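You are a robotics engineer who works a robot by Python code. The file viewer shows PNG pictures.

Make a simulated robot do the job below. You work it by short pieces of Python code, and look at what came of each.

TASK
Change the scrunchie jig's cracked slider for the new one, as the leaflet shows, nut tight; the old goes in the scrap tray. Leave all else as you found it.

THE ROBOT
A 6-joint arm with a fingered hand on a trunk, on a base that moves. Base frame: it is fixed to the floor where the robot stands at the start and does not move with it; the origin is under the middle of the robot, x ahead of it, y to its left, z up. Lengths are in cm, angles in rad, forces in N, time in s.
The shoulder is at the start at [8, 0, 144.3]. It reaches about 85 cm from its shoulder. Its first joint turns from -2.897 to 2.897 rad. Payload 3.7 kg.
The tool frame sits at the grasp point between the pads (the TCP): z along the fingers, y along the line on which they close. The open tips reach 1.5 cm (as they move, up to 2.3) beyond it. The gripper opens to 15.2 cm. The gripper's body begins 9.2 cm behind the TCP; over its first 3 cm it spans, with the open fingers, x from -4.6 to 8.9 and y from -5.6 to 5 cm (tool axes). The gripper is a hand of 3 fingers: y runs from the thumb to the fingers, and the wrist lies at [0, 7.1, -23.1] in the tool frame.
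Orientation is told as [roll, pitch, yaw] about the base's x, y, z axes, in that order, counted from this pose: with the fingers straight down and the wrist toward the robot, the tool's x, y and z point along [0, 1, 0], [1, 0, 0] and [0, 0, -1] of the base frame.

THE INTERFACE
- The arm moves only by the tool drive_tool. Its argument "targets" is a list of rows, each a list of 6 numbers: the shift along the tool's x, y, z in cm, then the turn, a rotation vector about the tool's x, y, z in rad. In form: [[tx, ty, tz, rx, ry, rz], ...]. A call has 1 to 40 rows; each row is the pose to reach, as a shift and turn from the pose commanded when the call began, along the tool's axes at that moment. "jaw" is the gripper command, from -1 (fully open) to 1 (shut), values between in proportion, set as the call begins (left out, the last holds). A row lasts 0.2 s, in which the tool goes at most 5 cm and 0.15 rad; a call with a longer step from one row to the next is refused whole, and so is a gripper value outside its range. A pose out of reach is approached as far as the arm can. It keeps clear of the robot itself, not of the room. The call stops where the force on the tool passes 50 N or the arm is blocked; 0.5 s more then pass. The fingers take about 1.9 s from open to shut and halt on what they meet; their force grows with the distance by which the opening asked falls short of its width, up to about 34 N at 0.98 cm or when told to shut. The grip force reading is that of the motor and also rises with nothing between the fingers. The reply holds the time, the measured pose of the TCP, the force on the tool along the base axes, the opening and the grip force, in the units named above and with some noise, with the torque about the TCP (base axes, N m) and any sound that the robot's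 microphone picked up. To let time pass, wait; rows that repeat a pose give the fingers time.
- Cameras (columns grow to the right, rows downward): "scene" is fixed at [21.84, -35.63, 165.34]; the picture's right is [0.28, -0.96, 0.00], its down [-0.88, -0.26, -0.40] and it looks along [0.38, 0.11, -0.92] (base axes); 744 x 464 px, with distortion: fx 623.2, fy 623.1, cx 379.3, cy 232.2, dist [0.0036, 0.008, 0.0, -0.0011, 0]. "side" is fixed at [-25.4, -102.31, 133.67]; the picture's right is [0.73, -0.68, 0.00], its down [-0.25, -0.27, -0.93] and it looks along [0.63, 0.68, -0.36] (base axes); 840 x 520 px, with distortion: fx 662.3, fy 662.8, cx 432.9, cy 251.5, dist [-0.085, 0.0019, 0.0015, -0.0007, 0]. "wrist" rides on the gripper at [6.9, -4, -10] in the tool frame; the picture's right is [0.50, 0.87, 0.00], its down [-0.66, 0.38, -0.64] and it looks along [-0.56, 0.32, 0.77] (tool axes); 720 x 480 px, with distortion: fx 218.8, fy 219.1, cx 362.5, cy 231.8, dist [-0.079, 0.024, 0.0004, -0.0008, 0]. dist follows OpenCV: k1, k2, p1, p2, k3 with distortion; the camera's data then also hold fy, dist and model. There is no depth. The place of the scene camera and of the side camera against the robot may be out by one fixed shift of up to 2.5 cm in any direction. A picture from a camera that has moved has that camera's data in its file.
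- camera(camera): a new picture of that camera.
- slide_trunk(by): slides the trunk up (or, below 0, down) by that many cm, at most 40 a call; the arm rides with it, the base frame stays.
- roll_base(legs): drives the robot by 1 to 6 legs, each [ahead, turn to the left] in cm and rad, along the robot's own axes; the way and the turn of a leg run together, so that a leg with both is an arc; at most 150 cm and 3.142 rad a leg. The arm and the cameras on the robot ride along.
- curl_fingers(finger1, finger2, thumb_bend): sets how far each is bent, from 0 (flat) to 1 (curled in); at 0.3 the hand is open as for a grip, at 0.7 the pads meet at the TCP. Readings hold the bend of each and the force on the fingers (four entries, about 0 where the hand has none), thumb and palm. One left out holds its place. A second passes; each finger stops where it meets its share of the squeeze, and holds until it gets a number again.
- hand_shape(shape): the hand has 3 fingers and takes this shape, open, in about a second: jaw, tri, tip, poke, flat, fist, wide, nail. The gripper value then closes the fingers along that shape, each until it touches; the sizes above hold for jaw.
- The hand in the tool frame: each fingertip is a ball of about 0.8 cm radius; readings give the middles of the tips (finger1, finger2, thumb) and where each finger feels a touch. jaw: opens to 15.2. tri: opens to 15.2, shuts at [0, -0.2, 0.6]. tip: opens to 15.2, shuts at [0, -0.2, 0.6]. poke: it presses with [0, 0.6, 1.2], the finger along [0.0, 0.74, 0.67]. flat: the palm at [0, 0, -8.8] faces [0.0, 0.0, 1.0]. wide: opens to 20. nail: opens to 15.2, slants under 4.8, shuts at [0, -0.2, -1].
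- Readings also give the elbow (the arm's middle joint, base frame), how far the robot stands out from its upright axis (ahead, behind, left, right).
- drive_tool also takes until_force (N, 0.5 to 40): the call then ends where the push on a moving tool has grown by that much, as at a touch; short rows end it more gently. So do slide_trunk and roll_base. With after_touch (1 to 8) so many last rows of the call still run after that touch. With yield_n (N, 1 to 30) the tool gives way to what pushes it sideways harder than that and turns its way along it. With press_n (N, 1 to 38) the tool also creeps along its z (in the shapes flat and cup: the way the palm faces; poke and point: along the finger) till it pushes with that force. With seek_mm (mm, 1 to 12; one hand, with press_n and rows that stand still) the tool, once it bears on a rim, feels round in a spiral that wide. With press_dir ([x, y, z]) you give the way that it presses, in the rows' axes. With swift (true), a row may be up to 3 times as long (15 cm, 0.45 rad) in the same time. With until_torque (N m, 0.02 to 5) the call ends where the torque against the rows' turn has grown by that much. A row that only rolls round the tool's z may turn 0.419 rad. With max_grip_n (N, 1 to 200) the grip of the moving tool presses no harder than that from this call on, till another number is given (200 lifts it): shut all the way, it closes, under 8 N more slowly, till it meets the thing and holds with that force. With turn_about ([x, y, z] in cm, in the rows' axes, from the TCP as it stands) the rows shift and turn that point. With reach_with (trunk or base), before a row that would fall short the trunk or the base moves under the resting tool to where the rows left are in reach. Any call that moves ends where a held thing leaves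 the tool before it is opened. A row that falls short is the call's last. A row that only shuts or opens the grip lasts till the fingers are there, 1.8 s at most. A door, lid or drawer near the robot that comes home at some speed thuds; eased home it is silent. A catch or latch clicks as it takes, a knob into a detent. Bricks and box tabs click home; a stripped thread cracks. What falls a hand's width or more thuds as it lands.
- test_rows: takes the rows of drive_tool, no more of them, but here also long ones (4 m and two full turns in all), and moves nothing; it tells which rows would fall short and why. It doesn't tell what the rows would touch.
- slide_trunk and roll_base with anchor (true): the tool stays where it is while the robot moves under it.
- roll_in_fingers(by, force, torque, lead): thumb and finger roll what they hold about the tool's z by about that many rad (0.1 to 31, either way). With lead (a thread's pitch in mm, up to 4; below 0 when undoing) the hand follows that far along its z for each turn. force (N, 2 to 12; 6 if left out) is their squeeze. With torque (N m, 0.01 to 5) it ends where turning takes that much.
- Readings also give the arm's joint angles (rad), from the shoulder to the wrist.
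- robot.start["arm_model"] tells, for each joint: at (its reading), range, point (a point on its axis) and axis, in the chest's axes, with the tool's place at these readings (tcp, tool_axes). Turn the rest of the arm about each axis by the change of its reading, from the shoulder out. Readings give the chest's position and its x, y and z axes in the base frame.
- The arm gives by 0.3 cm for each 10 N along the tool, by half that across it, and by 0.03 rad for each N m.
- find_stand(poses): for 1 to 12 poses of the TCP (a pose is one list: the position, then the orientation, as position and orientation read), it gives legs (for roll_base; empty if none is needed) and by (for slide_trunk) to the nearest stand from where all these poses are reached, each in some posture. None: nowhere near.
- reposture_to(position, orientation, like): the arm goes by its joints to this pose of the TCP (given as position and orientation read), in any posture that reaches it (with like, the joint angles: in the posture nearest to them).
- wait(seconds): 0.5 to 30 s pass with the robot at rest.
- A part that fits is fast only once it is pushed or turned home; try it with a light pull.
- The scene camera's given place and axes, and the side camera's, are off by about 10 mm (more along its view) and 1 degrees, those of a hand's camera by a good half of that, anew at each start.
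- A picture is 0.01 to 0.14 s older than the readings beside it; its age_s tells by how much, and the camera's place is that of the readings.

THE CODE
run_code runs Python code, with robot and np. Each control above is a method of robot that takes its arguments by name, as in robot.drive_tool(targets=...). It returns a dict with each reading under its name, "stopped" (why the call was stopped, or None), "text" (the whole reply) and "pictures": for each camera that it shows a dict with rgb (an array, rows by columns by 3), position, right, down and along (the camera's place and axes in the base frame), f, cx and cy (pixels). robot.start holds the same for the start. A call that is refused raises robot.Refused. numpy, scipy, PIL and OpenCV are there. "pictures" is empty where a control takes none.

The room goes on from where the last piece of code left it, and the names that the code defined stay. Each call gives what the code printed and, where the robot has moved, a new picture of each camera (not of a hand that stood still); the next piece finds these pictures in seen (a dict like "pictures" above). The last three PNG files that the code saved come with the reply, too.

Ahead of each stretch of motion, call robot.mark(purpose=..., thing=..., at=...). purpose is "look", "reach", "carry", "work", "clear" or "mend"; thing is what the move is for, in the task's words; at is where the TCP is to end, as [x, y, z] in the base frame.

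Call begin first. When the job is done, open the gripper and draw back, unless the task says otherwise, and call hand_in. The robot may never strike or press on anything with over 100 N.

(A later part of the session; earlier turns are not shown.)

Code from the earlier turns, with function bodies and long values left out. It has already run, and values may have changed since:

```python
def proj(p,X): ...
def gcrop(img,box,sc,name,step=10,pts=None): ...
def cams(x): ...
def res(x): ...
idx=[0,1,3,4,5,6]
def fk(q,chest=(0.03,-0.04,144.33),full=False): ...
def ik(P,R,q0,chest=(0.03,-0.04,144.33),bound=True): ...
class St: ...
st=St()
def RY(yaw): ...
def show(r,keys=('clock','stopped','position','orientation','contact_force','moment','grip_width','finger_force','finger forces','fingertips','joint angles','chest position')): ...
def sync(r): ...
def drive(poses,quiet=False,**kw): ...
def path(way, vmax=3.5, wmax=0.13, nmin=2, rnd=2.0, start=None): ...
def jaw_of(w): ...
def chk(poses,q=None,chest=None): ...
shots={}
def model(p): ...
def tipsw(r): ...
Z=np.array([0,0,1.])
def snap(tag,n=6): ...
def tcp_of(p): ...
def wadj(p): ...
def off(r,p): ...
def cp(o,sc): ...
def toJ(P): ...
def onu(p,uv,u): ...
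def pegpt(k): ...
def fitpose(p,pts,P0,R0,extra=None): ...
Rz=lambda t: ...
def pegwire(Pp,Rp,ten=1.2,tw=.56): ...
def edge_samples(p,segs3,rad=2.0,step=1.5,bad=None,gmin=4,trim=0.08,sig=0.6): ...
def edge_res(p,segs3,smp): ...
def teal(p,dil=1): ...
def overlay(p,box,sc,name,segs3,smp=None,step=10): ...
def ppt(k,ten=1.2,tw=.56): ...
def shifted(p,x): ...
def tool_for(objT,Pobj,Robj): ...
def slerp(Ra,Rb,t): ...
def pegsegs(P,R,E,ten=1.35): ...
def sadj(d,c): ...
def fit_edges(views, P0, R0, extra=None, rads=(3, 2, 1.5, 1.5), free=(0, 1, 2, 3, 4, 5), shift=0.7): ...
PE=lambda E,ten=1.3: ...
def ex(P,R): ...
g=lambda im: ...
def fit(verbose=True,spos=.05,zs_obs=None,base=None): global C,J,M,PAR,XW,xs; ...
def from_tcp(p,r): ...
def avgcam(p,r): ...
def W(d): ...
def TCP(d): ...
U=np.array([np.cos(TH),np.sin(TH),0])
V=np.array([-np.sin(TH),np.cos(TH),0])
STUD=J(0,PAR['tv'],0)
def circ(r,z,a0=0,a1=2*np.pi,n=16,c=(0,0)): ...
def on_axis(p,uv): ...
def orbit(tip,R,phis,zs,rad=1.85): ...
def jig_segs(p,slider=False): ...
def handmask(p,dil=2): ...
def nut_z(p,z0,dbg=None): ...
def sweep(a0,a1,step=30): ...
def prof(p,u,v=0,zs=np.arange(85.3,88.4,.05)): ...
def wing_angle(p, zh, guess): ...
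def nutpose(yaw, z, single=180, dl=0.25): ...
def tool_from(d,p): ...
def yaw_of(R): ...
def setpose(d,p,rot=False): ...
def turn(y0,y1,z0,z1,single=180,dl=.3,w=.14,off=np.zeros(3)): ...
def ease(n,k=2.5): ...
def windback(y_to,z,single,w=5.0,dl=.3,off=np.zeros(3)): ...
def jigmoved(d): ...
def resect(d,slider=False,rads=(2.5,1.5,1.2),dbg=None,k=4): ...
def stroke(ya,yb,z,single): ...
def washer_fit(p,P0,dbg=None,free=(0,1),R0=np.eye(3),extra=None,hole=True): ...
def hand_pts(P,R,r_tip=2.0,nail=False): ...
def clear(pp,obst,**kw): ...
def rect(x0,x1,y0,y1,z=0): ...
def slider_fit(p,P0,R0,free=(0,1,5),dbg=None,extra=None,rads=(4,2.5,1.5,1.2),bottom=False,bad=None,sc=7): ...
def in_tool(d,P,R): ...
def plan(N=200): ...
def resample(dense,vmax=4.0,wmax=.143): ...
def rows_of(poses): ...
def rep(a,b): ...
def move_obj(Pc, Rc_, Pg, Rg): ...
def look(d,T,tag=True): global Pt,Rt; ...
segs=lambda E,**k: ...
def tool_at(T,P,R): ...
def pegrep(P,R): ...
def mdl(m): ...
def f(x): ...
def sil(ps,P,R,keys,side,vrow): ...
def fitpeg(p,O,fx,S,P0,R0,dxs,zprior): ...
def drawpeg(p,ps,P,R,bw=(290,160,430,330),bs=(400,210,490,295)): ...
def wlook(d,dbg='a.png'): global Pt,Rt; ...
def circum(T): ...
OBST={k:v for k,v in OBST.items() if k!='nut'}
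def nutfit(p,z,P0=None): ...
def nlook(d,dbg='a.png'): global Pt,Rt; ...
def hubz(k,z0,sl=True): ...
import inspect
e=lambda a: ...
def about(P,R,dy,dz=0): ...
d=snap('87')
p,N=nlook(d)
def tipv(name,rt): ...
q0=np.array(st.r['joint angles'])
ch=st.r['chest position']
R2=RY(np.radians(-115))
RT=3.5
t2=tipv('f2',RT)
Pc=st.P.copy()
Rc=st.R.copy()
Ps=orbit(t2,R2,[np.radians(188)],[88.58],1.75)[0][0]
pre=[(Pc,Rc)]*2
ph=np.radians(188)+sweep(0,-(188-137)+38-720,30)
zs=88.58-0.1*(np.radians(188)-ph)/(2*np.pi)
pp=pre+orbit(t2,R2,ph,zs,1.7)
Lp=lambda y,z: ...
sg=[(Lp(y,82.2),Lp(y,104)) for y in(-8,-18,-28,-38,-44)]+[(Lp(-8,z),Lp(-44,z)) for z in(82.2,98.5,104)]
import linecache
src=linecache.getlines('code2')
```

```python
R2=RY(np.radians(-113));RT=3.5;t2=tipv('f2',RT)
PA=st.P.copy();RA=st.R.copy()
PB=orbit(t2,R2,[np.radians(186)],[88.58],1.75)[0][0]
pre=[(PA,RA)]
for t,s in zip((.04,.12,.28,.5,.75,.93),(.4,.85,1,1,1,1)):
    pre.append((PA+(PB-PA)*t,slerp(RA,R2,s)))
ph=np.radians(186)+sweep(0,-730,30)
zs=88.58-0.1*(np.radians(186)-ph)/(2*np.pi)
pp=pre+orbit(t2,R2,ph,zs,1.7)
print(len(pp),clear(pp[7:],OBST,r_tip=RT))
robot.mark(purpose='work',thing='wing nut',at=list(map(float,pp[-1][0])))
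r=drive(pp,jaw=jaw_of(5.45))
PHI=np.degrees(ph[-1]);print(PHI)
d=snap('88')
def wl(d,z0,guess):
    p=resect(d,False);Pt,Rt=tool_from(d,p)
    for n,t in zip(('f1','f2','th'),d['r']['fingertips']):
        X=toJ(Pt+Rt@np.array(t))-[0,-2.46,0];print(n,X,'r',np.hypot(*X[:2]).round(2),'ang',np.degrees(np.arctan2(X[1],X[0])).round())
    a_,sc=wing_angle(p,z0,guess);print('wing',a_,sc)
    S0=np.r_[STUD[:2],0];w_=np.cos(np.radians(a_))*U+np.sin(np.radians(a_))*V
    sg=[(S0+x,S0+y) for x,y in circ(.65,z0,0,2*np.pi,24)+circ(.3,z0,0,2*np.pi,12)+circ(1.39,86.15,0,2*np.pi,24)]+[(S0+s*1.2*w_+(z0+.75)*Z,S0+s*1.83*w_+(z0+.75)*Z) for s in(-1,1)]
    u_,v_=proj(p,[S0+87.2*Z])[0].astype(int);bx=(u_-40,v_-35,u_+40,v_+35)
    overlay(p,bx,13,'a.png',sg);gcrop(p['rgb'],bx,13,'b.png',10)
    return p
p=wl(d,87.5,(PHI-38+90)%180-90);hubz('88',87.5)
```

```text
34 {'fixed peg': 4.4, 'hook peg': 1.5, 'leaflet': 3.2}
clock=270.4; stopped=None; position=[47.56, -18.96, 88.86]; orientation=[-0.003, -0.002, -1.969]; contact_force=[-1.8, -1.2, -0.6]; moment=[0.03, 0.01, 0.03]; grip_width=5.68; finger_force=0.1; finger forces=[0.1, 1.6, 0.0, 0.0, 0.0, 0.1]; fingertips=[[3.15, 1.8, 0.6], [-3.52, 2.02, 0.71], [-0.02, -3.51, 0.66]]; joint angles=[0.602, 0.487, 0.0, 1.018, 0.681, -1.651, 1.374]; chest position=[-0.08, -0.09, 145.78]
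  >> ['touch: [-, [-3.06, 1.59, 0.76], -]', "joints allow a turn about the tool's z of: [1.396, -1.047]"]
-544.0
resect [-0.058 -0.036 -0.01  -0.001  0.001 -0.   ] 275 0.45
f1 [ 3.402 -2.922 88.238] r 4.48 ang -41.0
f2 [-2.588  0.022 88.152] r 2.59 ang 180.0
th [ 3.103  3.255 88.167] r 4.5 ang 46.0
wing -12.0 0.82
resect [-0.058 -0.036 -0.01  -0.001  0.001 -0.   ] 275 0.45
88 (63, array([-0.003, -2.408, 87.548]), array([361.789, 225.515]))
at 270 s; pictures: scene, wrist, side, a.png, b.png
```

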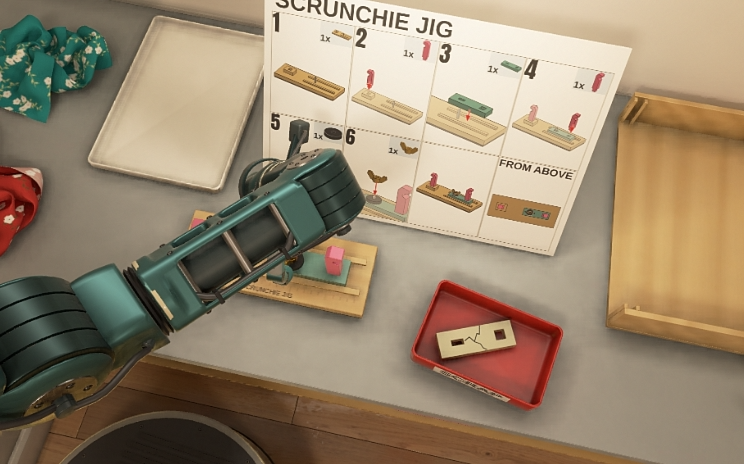

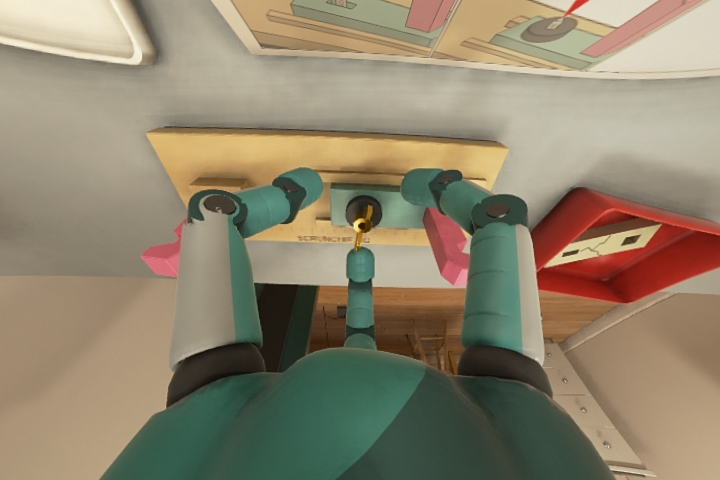

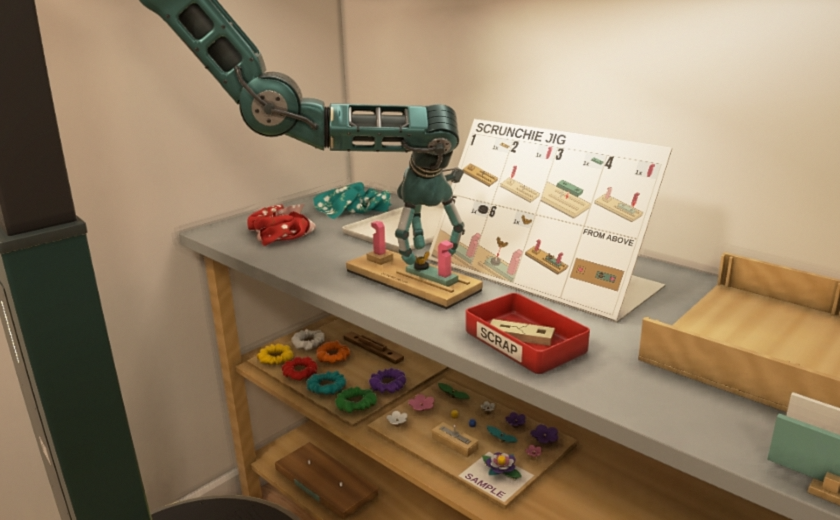

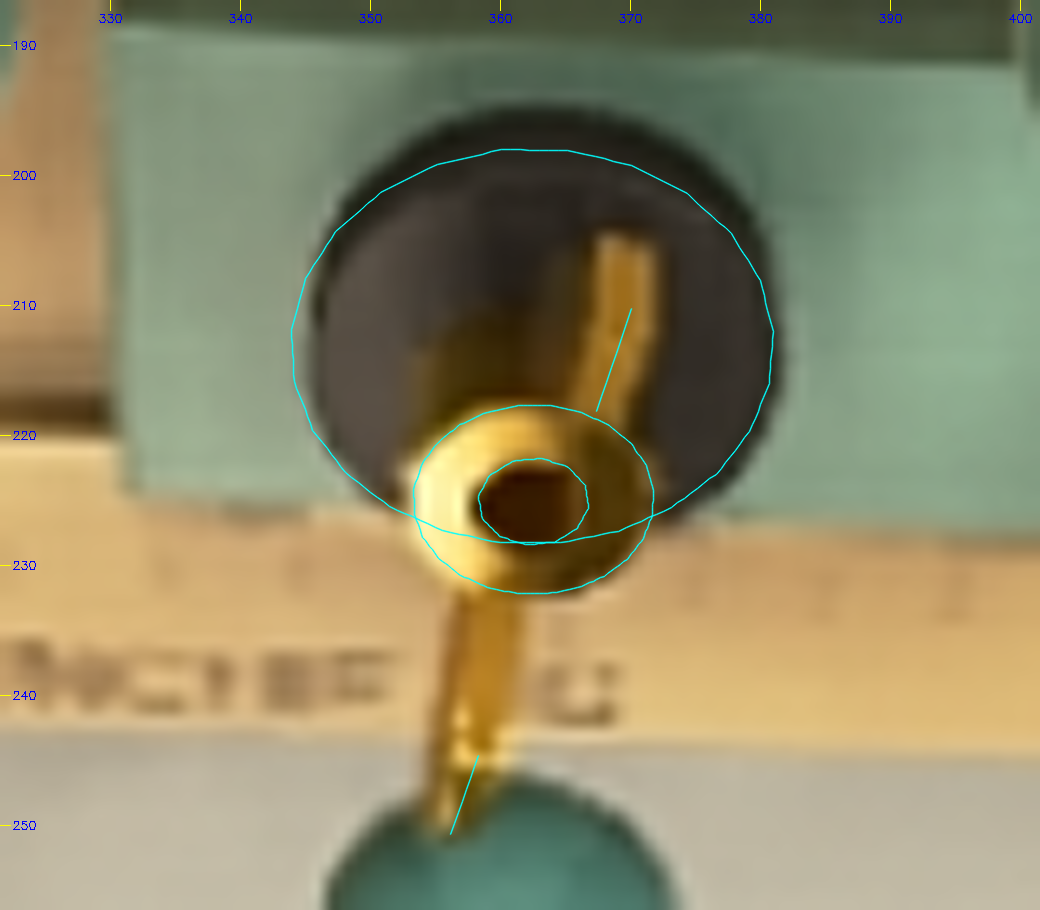

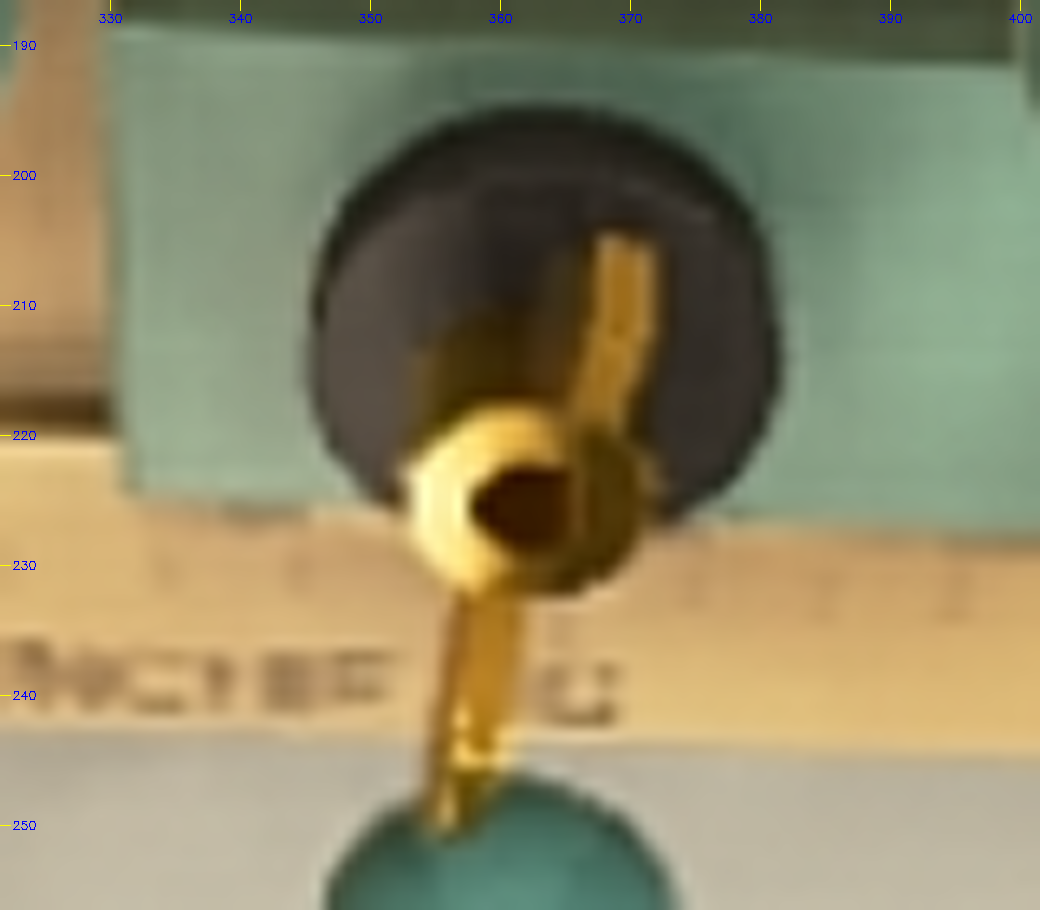

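```python
print(pp[-1][0],st.P,r['position'],np.array(r['position'])-pp[-1][0])
for k in ('14','15','16','17'):
    r_=shots[k]['r'];print(k,r_['position'],r_['touch'] if 'touch' in r_ else None)
```

```text
[ 47.829 -18.963  88.977] [ 47.829 -18.963  88.977] [47.56, -18.96, 88.86] [-0.269  0.003 -0.117]
14 [43.7, -20.59, 88.09] None
15 [40.19, -18.41, 88.18] [None, [-3.78, 1.32, 0.57], None]
16 [43.46, -20.53, 88.41] [None, [-3.59, 2.76, 0.7], None]
17 [40.97, -17.92, 88.34] [None, [-3.64, 1.47, 0.59], None]
at 270 s; pictures: none, as the robot has not moved
```

```python
st.P=np.array([47.56,-18.98,88.85]);RT=3.57;t2=tipv('f2',RT)
pre=[orbit(t2,R2,[np.radians(a_)],[z_],r_)[0] for a_,z_,r_ in((186,88.2,2.3),(202,88.0,2.3),(216,87.85,2.0),(218,87.83,1.75))]
ph=np.radians(218)+sweep(0,-735,30)
zs=87.83-0.1*(np.radians(218)-ph)/(2*np.pi)
pp=pre+orbit(t2,R2,ph,zs,1.68)
print(len(pp),clear(pp,OBST,r_tip=RT),pp[-1][0])
robot.mark(purpose='work',thing='wing nut',at=list(map(float,pp[-1][0])))
r=drive(pp)
PHI=np.degrees(ph[-1]);print(PHI%360)
d=snap('89');p=wl(d,87.35,(PHI-38+90)%180-90);hubz('89',87.35)
```

```text
31 {'fixed peg': 4.3, 'hook peg': 1.3, 'leaflet': 2.8} [ 48.118 -19.713  88.226]
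clock=277.1; stopped=None; position=[48.34, -19.76, 88.36]; orientation=[-0.001, -0.002, -1.969]; contact_force=[1.0, -1.6, -0.4]; moment=[-0.02, -0.02, 0.07]; grip_width=5.63; finger_force=0.0; finger forces=[0.0, 1.5, 0.0, 0.0, 0.1, 0.0]; fingertips=[[3.15, 1.8, 0.6], [-3.39, 2.0, 0.67], [-0.02, -3.51, 0.66]]; joint angles=[0.609, 0.531, 0.0, 0.918, 0.679, -1.611, 1.332]; chest position=[-0.03, -0.07, 145.78]
  >> ['touch: [-, [-3.69, 1.39, 0.58], -]', "joints allow a turn about the tool's z of: [1.396, -0.698]"]
203.0
resect [-0.083 -0.043 -0.012 -0.002  0.001  0.   ] 234 0.55
f1 [ 3.937 -3.749 87.681] r 5.44 ang -44.0
f2 [-1.93  -0.851 87.631] r 2.11 ang -156.0
th [ 3.635  2.428 87.608] r 4.37 ang 34.0
wing -12.0 0.39
resect [-0.083 -0.043 -0.012 -0.002  0.001  0.   ] 234 0.55
89 (64, array([-0.   , -2.466, 87.353]), array([350.471, 234.314]))
at 277 s; pictures: scene, wrist, side, a.png, b.png
```

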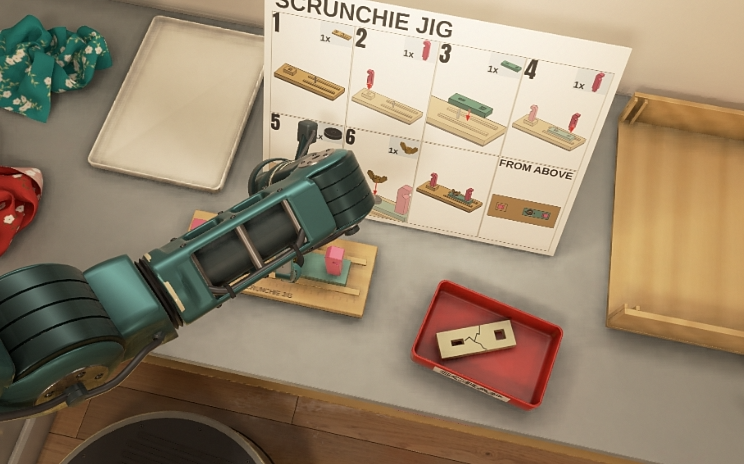

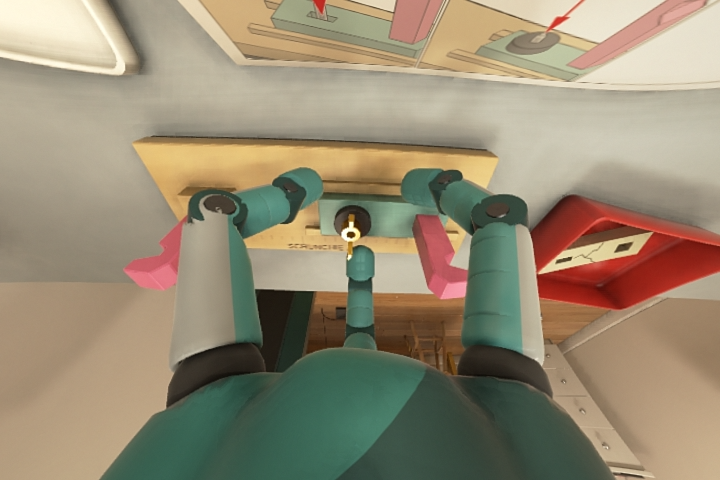

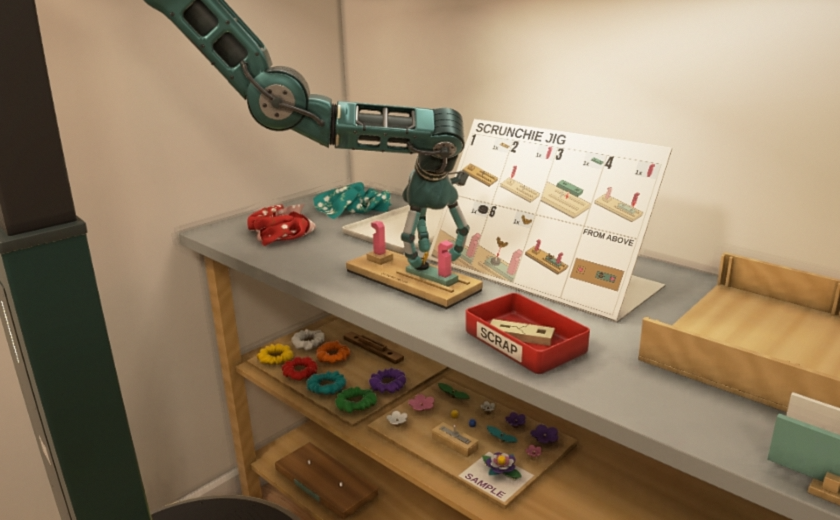

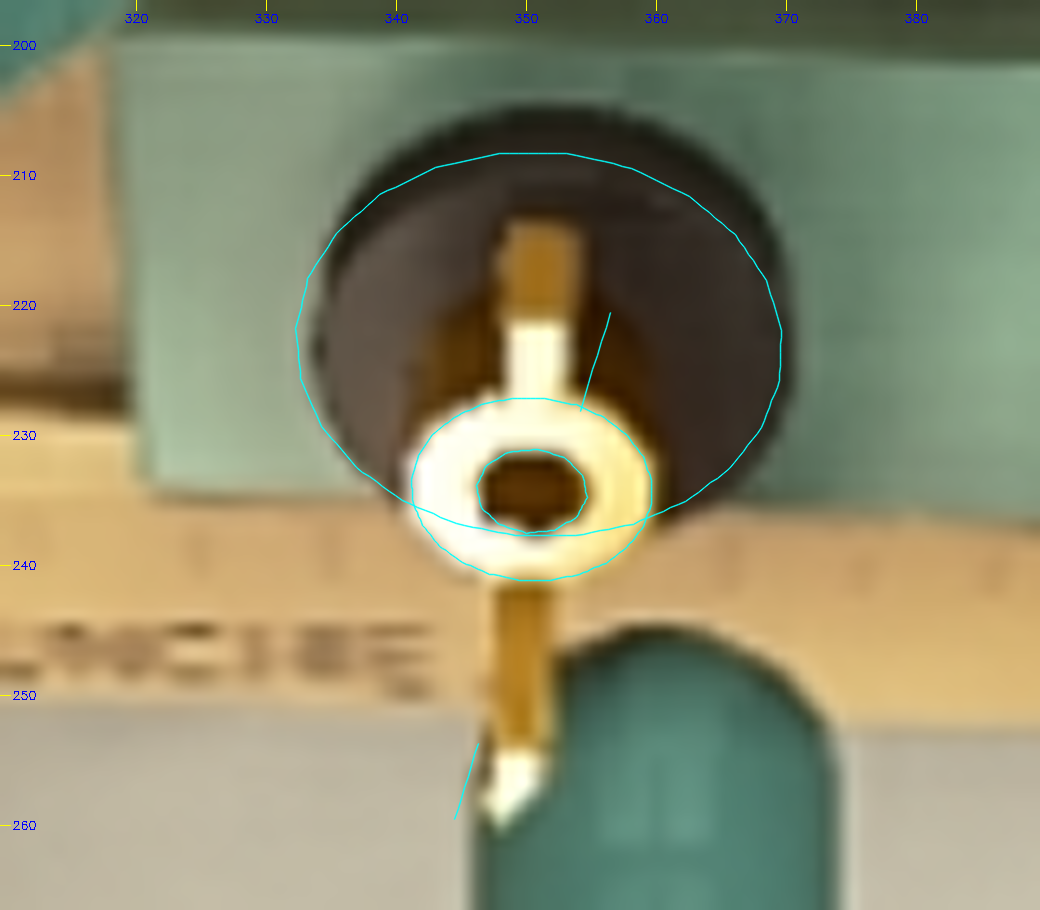

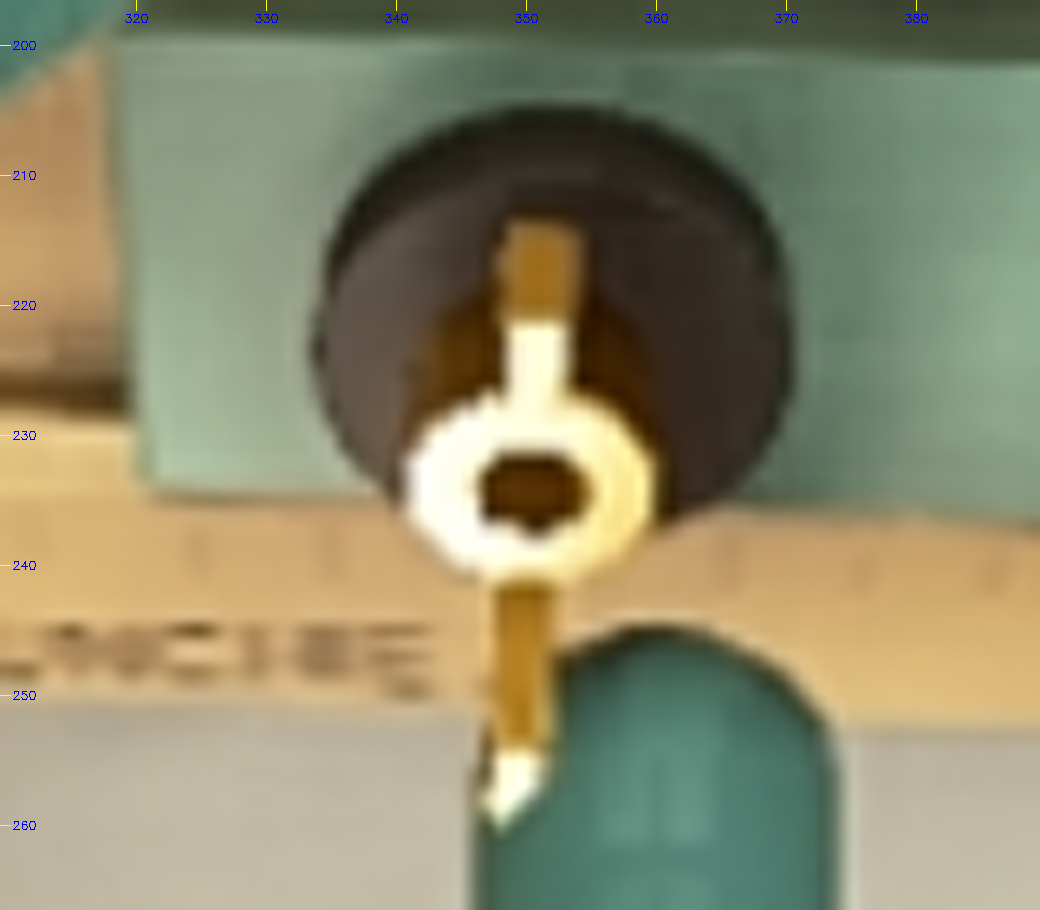

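```python
st.P=st.P+np.array([.08,-.03,.08])
ph=np.radians(203)+sweep(0,-540,25)
zs=np.maximum(87.63-0.1*(np.radians(203)-ph)/(2*np.pi),87.53)
pp=orbit(t2,R2,ph,zs,1.62)
print(len(pp),clear(pp,OBST,r_tip=RT),pp[-1][0])
robot.mark(purpose='work',thing='wing nut',at=list(map(float,pp[-1][0])))
r=drive(pp,until_force=4)
d=snap('90')
X=toJ(np.array(r['position'])+st.R@np.array(r['fingertips'][1]))-[0,-2.46,0];PHI=np.degrees(np.arctan2(X[1],X[0]));print(PHI)
p=wl(d,87.28,round((PHI-30+90)%180-90));hubz('90',87.28)
```

```text
24 {'fixed peg': 4.4, 'hook peg': 1.6, 'leaflet': 2.8} [ 51.025 -18.151  88.13 ]
clock=280.1; stopped=stopped in row 10: the force on the tool changed by as much as was asked; the commanded pose now lies on the row's line, as far along as the tool got; position=[51.28, -18.04, 88.19]; orientation=[-0.001, -0.002, -1.971]; contact_force=[0.1, 0.1, 0.3]; moment=[0.01, 0.03, 0.01]; grip_width=5.45; finger_force=0.1; finger forces=[0.1, 0.4, 0.0, 0.0, 0.0, 0.0]; fingertips=[[3.15, 1.8, 0.6], [-2.79, 1.6, 0.53], [-0.02, -3.51, 0.66]]; joint angles=[0.543, 0.607, 0.0, 0.768, 0.689, -1.511, 1.339]; chest position=[0.07, -0.06, 145.73]
  >> ['touch: [-, [-3.19, 2.68, -0.07], -]', "joints allow a turn about the tool's z of: [1.396, -0.349]", "stopped in row 10: the force on the tool changed by as much as was asked; the commanded pose now lies on the row's line, as far along as the tool got"]
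19.283331531354452
resect [ 0.007 -0.02  -0.014 -0.001  0.     0.   ] 131 0.38
f1 [ 7.14  -2.283 87.547] r 7.5 ang -18.0
f2 [ 1.997  0.695 87.631] r 2.11 ang 19.0
th [ 6.849  3.894 87.482] r 7.88 ang 30.0
wing -29 0.0
resect [ 0.007 -0.02  -0.014 -0.001  0.     0.   ] 131 0.38
numpy/_core/fromnumeric.py:3860: RuntimeWarning: Mean of empty slice.
  return _methods._mean(a, axis=axis, dtype=dtype,
numpy/_core/_methods.py:144: RuntimeWarning: invalid value encountered in scalar divide
  ret = ret.dtype.type(ret / rcount)
90 (27, array([11.581, -6.263, 86.329]), array([455.825, 102.79 ]))
at 280 s; pictures: scene, wrist, side, a.png, b.png
```

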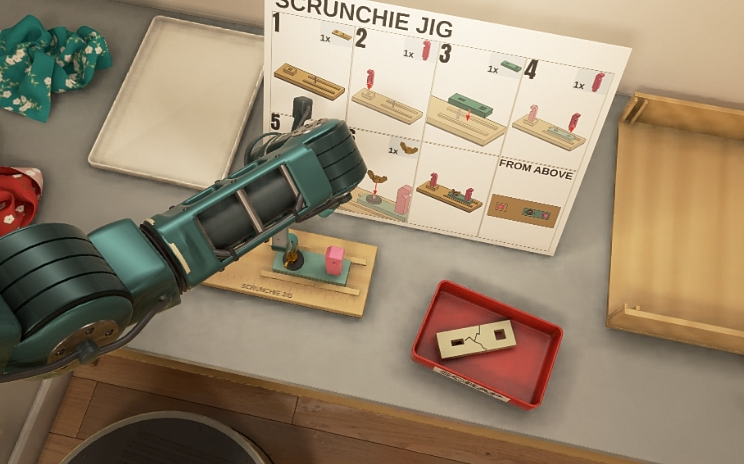

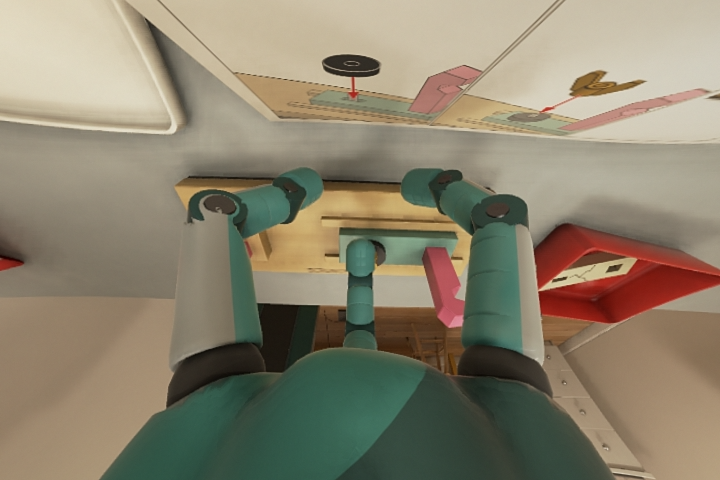

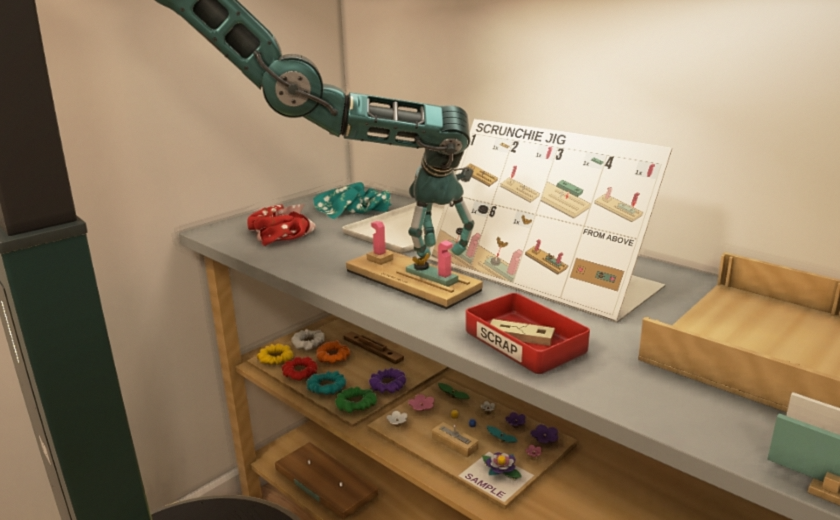

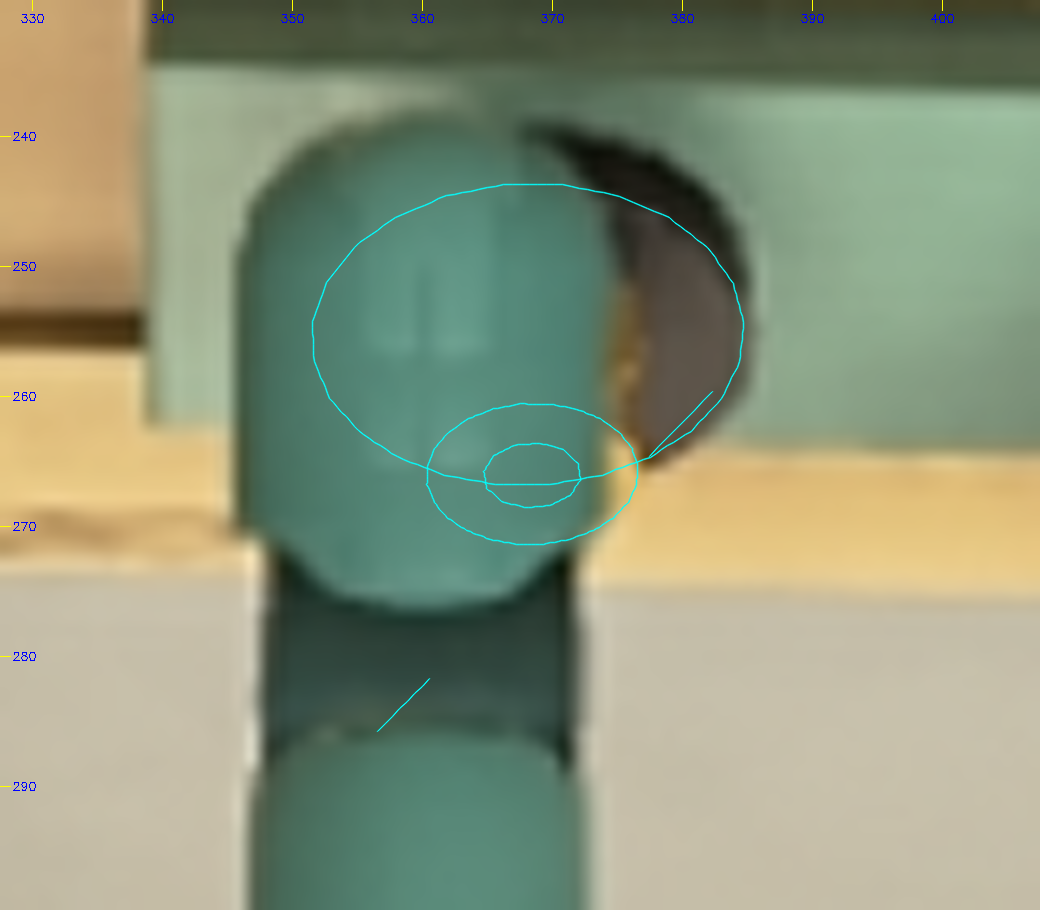

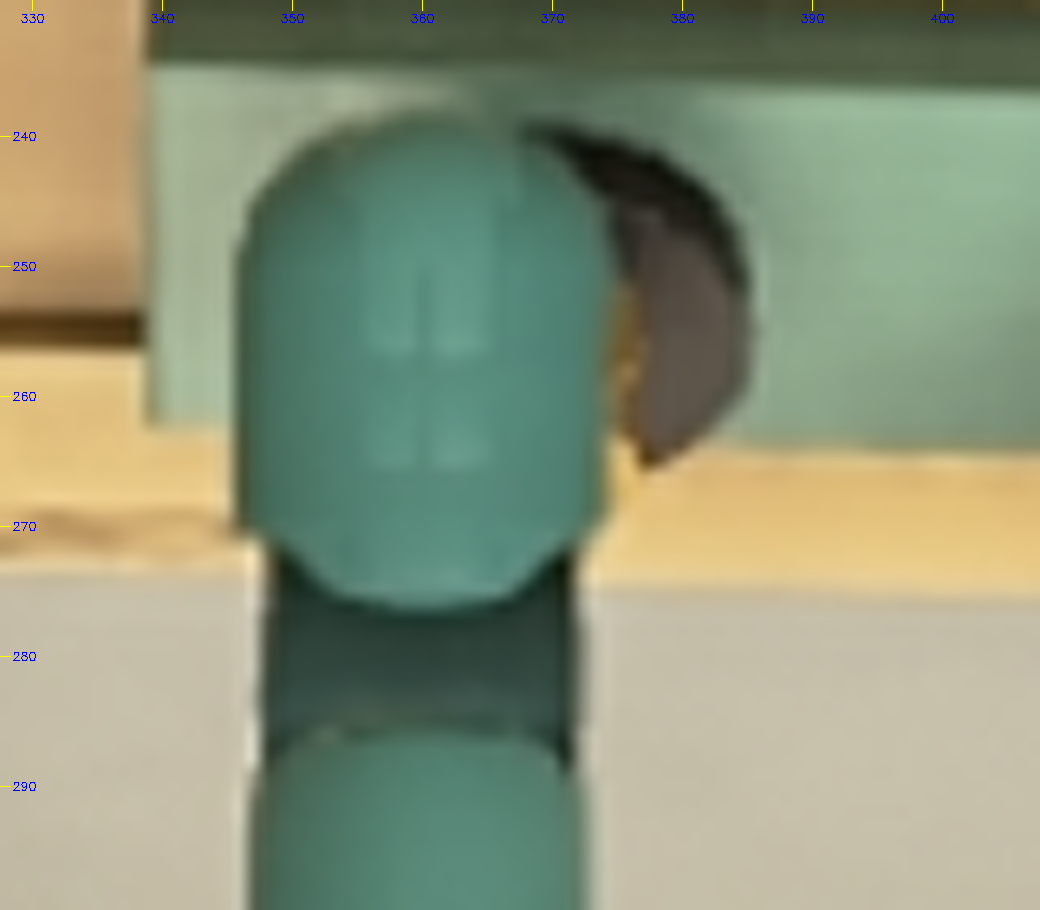

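```python
st.R=R2
X=toJ(st.P+R2@t2)-[0,-2.46,0];PH0=np.degrees(np.arctan2(X[1],X[0]));print(X,PH0)
ph=np.radians(PH0)+sweep(0,-(PH0+180+360-15),25)
zs=np.maximum(87.58-0.1*(np.radians(PH0)-ph)/(2*np.pi),87.53)
pp=orbit(t2,R2,ph,zs,1.62)
print(len(pp),clear(pp,OBST,r_tip=RT),pp[-1][0])
robot.mark(purpose='work',thing='wing nut',at=list(map(float,pp[-1][0])))
r=drive(pp,until_force=4)
d=snap('91')
X=toJ(np.array(r['position'])+st.R@np.array(r['fingertips'][1]))-[0,-2.46,0];PHI=np.degrees(np.arctan2(X[1],X[0]));print(PHI)
p=wl(d,87.28,round((PHI-30+90)%180-90));hubz('91',87.28)
```

```text
[ 1.755  0.722 87.59 ] 22.35380837565439
24 {'fixed peg': 4.4, 'hook peg': 1.6, 'leaflet': 2.8} [ 48.078 -19.478  88.13 ]
clock=281.1; stopped=stopped in row 3: the force on the tool changed by as much as was asked; the commanded pose now lies on the row's line, as far along as the tool got; position=[51.25, -18.12, 88.19]; orientation=[-0.003, 0.0, -1.974]; contact_force=[-0.2, 2.1, -0.1]; moment=[-0.01, -0.02, -0.11]; grip_width=5.52; finger_force=0.1; finger forces=[0.0, 1.8, 0.1, 0.0, 0.1, 0.0]; fingertips=[[3.15, 1.8, 0.6], [-3.14, 1.86, 0.59], [-0.02, -3.51, 0.66]]; joint angles=[0.546, 0.618, 0.0, 0.747, 0.691, -1.506, 1.332]; chest position=[-0.02, 0.07, 145.8]
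  >> ['touch: [-, [-3.24, 2.72, 0.24], -]', "joints allow a turn about the tool's z of: [1.396, -0.349]", "stopped in row 3: the force on the tool changed by as much as was asked; the commanded pose now lies on the row's line, as far along as the tool got"]
20.39098687178691
resect [-0.032 -0.026  0.013 -0.001  0.001  0.   ] 131 0.39
f1 [ 7.125 -2.395 87.512] r 7.52 ang -19.0
f2 [ 1.555  0.527 87.548] r 1.64 ang 19.0
th [ 6.844  3.783 87.453] r 7.82 ang 29.0
wing -16 0.18
resect [-0.032 -0.026  0.013 -0.001  0.001  0.   ] 131 0.39
91 (0, array([-0.   , -2.459, 86.98 ]), array([367.083, 263.316]))
at 281 s; pictures: scene, wrist, side, a.png, b.png
```

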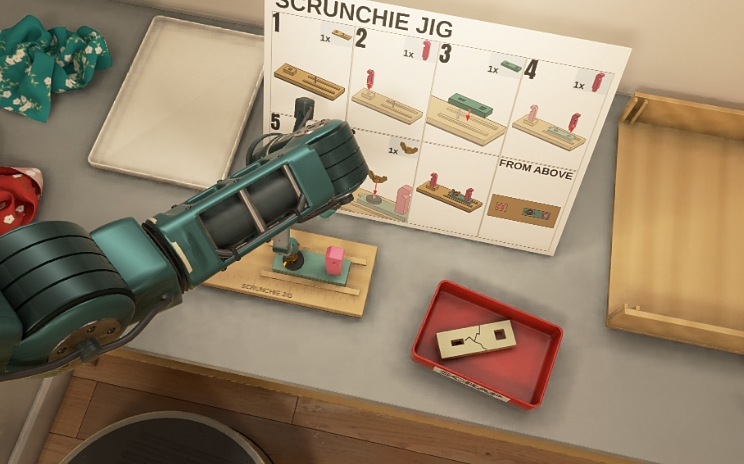

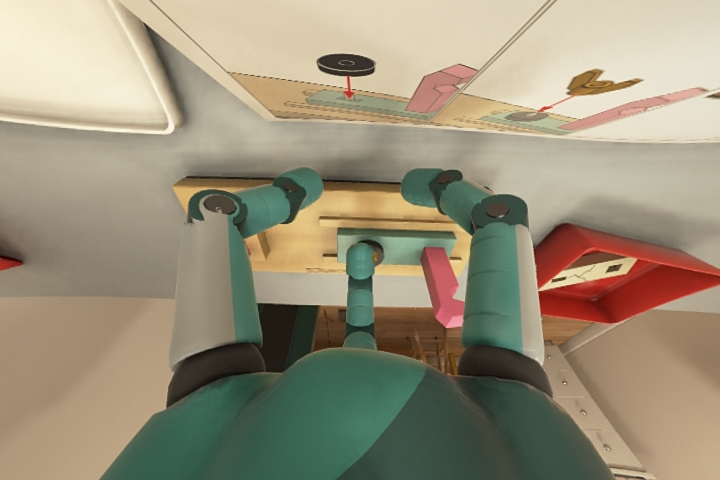

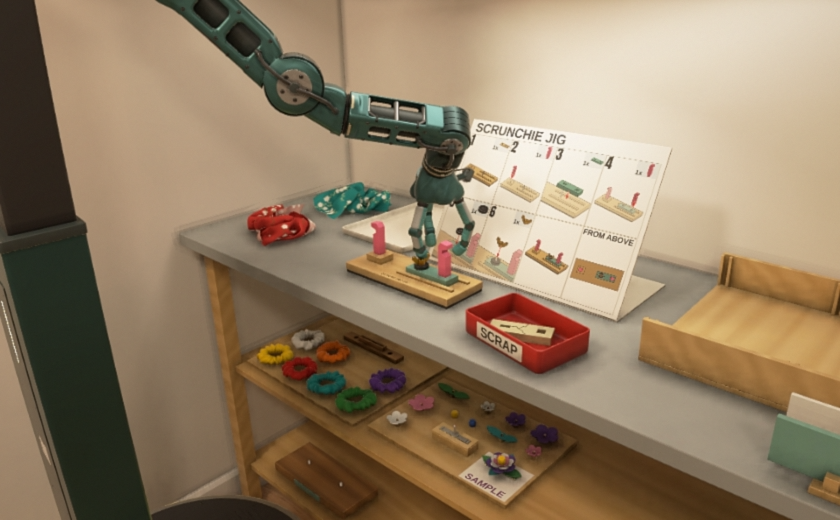

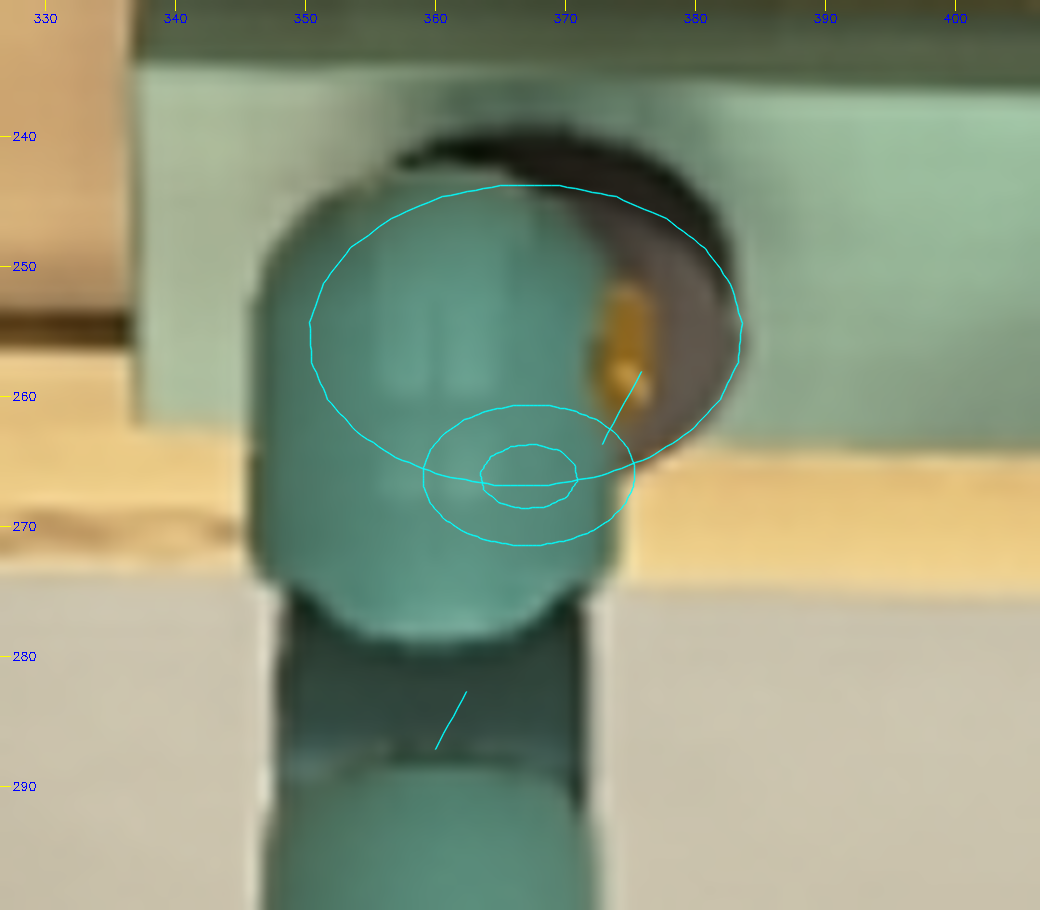

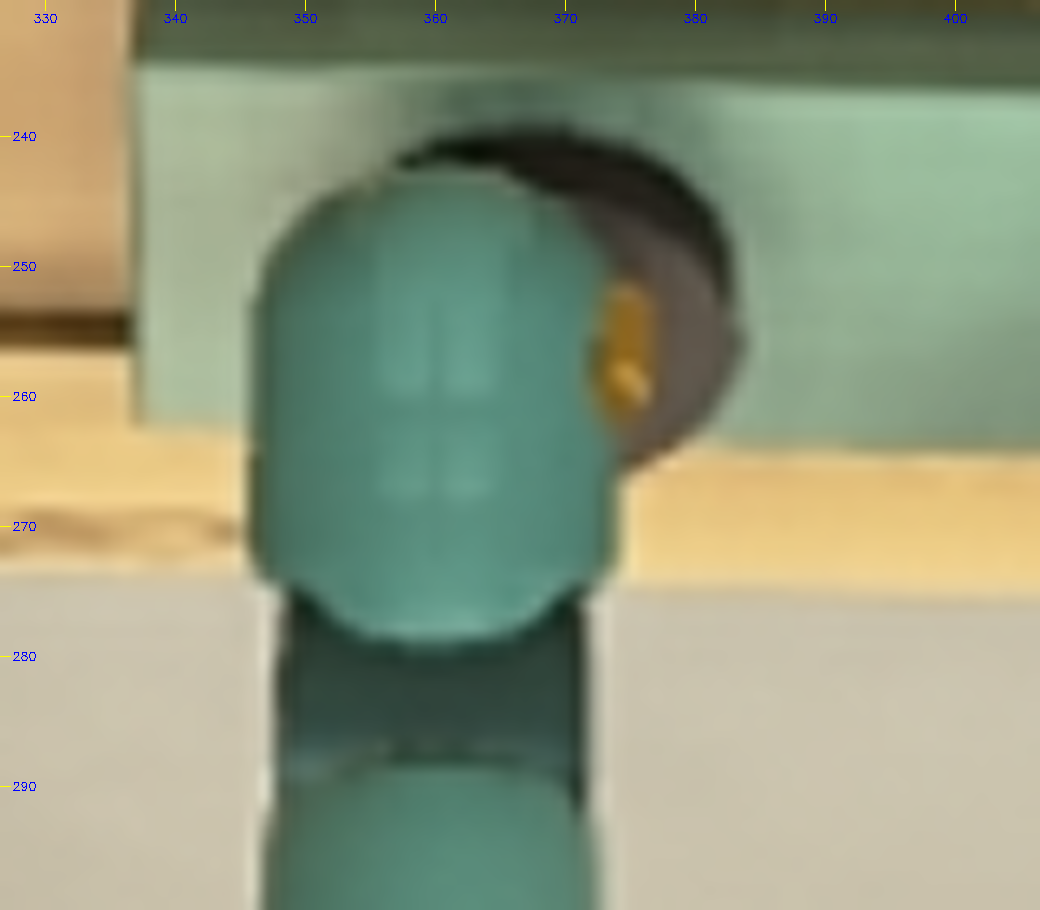

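```python
for k in ('12','13'): print(shots[k]['r']['text'][-900:],'\n')
ps=sadj(d,'scene');u_,v_=proj(ps,[STUD+87.3*Z])[0].astype(int)
S0=np.r_[STUD[:2],0]
def wsg(a_,z0):
    w_=np.cos(np.radians(a_))*U+np.sin(np.radians(a_))*V
    return [(S0+s*.7*w_+(z0+.1)*Z,S0+s*1.75*w_+(z0+.75)*Z) for s in(-1,1)]
overlay(ps,(u_-25,v_-25,u_+25,v_+25),18,'a.png',wsg(-14,87.3));gcrop(ps['rgb'],(u_-25,v_-25,u_+25,v_+25),18,'b.png',10)
jigmoved(d)
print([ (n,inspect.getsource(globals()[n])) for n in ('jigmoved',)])
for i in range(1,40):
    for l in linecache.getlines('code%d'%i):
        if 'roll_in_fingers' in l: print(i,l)
```

```text
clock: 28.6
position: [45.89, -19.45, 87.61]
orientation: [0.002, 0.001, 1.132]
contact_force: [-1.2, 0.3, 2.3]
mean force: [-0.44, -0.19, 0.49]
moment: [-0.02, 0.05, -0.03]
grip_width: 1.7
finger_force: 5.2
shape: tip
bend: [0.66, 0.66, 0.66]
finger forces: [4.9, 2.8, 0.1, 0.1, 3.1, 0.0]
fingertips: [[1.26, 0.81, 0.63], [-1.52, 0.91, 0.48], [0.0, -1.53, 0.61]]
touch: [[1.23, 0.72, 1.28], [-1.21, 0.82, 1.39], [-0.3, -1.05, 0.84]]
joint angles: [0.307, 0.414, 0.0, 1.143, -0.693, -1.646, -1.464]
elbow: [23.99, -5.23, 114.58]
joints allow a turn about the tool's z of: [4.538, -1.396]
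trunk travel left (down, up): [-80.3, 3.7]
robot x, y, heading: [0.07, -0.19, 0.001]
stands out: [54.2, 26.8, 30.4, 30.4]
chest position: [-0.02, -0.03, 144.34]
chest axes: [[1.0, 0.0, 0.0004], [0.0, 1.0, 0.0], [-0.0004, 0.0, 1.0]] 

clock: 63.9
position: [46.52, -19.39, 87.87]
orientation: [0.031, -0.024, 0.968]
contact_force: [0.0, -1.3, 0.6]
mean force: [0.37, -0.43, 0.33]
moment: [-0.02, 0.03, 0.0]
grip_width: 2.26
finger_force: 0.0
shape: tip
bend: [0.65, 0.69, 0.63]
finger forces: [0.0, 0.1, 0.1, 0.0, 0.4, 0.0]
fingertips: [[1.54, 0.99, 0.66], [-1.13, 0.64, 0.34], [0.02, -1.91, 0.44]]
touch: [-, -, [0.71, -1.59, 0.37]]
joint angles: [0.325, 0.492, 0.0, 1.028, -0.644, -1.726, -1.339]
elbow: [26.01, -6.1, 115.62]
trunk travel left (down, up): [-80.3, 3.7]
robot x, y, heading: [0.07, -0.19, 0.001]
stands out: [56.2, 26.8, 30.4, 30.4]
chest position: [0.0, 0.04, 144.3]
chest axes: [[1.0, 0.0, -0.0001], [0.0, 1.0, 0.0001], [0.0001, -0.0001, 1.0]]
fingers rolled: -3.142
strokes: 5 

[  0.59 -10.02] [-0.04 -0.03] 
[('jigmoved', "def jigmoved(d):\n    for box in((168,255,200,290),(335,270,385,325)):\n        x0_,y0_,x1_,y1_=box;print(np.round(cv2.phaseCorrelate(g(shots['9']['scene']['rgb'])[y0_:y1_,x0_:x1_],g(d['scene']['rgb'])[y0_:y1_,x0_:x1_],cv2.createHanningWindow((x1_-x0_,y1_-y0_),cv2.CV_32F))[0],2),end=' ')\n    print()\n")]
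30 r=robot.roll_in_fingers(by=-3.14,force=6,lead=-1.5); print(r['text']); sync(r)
at 281 s; pictures: a.png, b.png
```

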